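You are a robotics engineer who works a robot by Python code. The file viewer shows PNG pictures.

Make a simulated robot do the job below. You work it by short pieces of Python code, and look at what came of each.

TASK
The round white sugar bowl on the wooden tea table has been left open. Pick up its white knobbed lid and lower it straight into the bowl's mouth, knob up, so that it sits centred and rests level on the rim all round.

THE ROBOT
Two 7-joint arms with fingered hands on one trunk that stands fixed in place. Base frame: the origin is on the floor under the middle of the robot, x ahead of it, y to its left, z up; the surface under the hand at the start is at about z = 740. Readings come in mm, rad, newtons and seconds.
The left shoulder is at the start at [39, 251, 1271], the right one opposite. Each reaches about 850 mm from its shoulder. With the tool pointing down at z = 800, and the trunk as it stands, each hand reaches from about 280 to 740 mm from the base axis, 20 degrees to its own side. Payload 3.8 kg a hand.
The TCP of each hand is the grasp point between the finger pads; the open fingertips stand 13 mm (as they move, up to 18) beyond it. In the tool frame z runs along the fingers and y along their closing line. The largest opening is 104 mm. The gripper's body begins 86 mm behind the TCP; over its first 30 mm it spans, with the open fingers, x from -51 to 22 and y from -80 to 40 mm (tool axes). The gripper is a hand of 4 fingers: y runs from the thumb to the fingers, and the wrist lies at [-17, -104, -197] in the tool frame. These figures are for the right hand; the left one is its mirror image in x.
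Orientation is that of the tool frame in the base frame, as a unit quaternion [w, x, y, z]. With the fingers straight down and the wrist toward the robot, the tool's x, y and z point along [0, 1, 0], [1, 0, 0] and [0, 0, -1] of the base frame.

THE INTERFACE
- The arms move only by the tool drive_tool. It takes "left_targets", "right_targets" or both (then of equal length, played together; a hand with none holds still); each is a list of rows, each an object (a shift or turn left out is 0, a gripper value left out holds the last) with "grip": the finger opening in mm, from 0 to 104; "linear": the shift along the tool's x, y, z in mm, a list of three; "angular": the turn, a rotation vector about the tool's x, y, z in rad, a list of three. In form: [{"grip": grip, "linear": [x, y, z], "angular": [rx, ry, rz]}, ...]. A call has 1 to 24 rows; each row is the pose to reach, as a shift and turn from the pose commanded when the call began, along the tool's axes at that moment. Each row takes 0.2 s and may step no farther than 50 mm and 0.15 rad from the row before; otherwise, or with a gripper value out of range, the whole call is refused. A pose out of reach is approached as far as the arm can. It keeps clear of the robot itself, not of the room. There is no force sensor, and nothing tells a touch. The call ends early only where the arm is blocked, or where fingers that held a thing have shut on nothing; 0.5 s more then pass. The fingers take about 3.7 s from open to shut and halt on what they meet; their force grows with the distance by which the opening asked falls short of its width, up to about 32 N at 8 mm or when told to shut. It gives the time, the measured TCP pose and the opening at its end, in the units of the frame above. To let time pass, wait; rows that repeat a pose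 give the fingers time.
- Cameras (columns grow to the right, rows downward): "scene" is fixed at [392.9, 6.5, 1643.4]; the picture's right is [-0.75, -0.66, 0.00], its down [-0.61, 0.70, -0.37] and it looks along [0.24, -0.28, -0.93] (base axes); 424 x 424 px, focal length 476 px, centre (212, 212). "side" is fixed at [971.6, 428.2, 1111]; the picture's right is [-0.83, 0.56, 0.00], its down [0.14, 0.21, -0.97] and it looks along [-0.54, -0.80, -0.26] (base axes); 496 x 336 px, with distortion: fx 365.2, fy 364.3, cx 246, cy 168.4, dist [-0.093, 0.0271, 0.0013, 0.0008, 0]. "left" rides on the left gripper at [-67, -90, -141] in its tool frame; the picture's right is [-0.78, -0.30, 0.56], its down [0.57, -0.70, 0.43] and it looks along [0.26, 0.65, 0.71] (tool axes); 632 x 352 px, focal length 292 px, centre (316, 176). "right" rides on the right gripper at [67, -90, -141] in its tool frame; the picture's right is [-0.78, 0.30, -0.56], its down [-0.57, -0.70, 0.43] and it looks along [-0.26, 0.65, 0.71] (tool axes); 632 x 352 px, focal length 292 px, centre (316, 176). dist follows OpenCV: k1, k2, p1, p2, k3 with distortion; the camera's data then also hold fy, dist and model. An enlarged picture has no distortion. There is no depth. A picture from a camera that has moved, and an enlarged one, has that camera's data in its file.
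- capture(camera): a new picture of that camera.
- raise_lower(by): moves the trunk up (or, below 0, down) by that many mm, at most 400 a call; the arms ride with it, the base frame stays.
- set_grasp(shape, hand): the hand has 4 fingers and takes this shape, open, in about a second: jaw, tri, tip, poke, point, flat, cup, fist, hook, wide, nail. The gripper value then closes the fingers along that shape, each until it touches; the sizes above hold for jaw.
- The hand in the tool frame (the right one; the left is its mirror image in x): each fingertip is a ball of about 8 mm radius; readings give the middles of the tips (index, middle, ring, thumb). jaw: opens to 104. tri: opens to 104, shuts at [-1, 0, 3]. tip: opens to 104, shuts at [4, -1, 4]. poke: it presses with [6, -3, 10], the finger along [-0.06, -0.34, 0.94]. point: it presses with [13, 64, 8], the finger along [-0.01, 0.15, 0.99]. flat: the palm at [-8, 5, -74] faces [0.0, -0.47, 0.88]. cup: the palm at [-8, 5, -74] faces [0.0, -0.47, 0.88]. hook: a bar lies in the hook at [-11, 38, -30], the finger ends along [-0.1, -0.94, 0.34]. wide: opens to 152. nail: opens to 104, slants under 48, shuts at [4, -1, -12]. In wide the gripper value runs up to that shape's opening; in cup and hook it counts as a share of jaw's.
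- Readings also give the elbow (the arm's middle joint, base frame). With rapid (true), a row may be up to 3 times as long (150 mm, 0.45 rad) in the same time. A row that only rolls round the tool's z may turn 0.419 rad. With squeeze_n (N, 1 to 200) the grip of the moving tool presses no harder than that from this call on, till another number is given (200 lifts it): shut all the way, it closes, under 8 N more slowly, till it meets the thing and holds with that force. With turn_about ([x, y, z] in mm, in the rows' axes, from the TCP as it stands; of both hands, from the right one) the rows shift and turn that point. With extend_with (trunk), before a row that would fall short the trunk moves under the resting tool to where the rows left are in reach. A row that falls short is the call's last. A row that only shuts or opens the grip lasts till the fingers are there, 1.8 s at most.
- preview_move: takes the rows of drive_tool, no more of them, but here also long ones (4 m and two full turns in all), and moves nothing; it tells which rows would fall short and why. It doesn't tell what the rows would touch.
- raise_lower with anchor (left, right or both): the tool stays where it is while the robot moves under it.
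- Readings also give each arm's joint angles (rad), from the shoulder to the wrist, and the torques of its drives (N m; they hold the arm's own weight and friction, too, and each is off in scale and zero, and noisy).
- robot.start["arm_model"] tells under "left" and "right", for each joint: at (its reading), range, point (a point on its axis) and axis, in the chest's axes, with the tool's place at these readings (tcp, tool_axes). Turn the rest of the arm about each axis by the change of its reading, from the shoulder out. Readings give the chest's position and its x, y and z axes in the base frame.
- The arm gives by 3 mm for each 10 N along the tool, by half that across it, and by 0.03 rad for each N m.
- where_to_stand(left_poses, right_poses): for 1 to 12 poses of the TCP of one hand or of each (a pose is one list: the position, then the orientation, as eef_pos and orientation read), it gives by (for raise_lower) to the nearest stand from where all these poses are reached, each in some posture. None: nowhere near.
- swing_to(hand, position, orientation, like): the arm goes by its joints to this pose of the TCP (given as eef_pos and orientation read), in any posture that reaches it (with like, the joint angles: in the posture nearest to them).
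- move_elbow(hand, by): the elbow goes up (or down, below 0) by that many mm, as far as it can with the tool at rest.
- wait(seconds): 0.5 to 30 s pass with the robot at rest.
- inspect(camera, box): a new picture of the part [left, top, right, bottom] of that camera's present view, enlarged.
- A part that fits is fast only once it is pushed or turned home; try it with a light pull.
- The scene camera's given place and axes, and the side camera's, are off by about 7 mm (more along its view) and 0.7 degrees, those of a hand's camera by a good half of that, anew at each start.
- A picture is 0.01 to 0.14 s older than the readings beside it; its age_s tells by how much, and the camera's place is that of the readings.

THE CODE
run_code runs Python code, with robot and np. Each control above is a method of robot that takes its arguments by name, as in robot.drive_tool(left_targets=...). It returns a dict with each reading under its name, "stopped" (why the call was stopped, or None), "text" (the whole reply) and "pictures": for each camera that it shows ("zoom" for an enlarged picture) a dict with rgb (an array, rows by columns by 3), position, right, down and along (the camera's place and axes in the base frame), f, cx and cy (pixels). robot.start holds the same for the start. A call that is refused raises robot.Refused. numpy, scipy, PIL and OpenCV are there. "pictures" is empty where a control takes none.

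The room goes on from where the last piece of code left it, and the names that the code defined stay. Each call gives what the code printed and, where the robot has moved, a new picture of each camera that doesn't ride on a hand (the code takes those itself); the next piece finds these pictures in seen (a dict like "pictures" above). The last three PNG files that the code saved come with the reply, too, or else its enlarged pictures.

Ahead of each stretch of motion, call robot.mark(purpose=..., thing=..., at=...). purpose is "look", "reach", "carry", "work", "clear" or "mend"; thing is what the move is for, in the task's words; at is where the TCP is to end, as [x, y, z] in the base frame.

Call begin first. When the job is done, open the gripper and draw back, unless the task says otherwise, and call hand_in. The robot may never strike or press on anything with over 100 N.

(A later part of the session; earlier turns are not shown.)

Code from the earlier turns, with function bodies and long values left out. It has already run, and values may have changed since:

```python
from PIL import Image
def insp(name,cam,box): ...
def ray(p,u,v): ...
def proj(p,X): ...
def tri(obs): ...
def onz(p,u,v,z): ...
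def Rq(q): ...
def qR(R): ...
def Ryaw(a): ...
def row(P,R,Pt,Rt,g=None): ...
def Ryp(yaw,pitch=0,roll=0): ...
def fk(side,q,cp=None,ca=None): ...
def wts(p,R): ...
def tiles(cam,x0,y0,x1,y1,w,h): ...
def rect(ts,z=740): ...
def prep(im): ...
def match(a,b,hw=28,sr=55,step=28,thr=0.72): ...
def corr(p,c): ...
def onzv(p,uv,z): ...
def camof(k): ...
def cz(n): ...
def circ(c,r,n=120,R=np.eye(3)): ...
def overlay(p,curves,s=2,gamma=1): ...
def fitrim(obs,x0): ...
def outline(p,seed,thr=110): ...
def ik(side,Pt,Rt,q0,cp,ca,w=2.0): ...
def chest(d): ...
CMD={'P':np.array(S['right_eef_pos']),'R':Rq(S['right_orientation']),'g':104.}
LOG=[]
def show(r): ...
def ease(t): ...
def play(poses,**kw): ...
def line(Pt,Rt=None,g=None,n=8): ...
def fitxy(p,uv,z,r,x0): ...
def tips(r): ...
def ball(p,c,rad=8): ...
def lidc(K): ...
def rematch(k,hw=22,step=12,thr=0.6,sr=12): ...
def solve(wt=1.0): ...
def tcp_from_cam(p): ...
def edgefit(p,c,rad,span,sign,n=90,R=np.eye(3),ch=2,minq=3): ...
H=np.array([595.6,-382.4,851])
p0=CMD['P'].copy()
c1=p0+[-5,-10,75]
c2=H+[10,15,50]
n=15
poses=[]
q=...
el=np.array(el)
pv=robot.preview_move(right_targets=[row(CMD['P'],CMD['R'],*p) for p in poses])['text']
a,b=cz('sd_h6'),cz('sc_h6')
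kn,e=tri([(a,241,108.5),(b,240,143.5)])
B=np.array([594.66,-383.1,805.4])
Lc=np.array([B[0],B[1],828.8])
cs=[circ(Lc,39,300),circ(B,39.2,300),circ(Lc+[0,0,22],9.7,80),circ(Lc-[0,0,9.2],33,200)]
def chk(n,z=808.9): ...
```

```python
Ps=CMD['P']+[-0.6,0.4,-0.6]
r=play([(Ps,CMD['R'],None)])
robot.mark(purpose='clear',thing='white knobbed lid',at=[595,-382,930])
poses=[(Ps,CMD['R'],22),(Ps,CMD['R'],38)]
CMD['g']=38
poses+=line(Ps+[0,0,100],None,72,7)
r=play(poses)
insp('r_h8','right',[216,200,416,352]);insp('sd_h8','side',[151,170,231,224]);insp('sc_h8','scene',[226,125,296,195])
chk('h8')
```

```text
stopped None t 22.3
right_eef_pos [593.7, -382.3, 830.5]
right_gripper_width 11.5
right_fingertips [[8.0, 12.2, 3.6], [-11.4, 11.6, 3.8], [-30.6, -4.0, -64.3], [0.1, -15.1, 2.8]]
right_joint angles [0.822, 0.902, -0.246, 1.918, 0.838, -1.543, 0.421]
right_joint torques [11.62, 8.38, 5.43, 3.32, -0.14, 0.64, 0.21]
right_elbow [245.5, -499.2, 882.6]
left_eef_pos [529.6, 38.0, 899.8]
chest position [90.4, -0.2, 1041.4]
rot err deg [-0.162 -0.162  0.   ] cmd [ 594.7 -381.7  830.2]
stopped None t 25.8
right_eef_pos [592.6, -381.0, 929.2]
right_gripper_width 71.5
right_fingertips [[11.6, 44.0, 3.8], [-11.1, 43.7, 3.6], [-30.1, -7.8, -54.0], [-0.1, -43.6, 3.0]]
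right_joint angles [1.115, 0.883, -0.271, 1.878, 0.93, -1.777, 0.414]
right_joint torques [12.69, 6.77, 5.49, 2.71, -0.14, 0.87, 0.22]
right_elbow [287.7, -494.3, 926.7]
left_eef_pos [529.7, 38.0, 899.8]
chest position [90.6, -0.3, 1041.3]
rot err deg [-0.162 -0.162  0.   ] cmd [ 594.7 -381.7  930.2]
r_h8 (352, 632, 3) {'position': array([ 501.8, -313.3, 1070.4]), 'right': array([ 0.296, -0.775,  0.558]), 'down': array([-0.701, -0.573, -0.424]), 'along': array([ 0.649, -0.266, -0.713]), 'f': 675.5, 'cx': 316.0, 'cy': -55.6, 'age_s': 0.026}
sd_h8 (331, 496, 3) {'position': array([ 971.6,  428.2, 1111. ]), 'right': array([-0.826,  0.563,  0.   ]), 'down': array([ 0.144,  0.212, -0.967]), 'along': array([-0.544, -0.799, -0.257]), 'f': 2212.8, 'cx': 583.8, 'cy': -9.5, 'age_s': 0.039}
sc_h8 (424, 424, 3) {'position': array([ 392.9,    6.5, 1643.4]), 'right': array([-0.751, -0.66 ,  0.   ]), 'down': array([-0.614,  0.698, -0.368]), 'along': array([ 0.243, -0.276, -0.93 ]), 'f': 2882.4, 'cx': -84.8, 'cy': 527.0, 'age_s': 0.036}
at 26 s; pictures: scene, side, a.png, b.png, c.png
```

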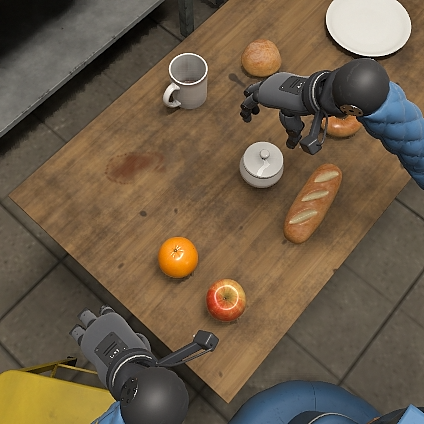

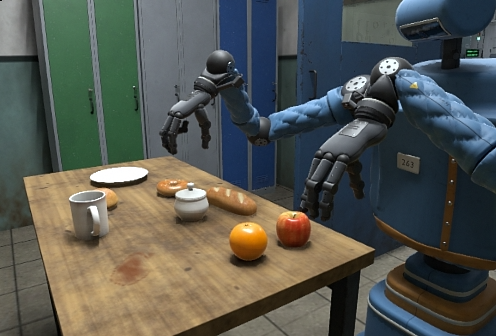

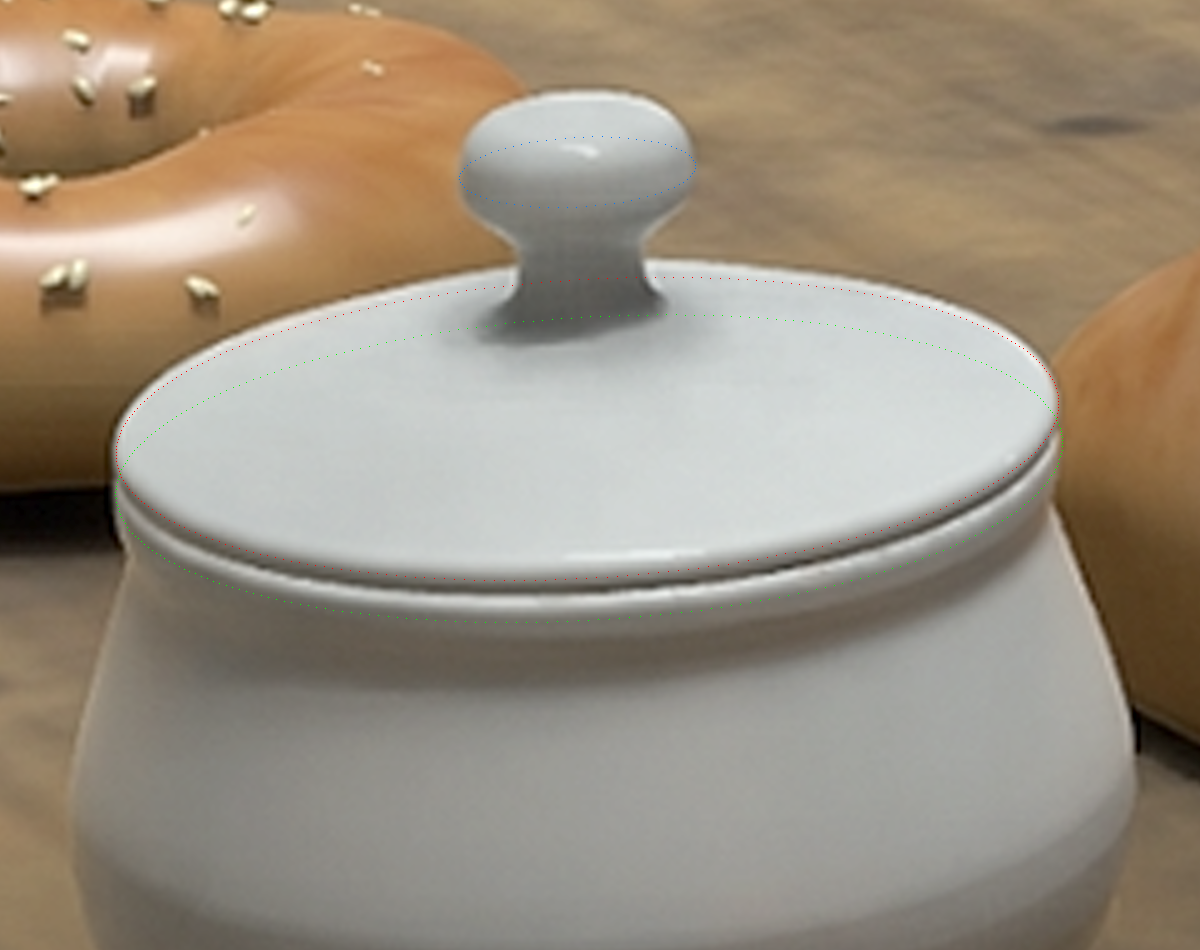

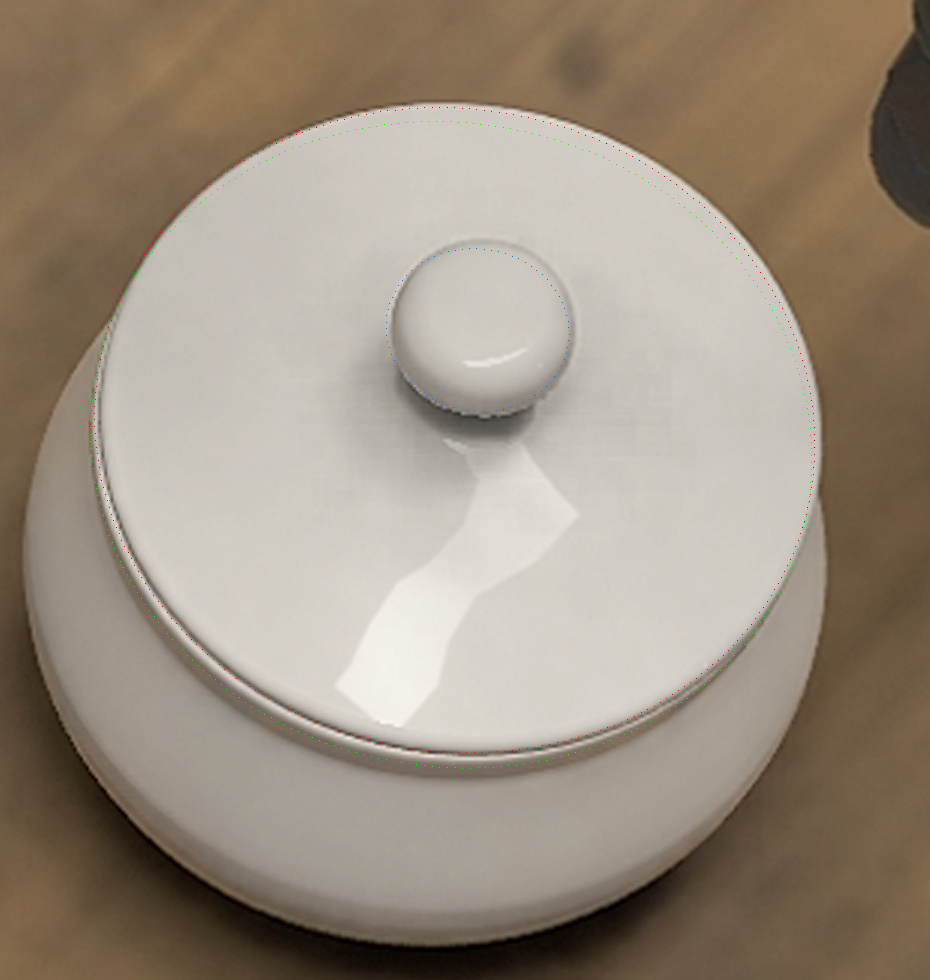

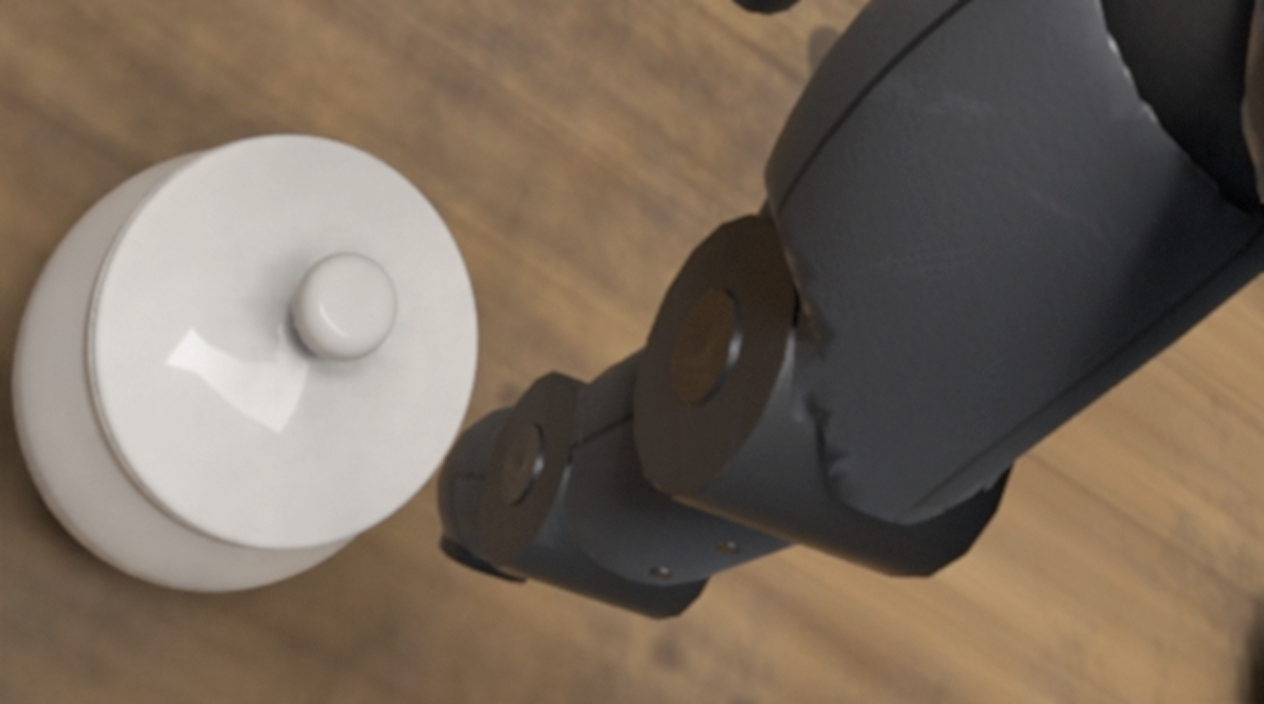

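Request:
hand_in()

```text
Handed in.
```

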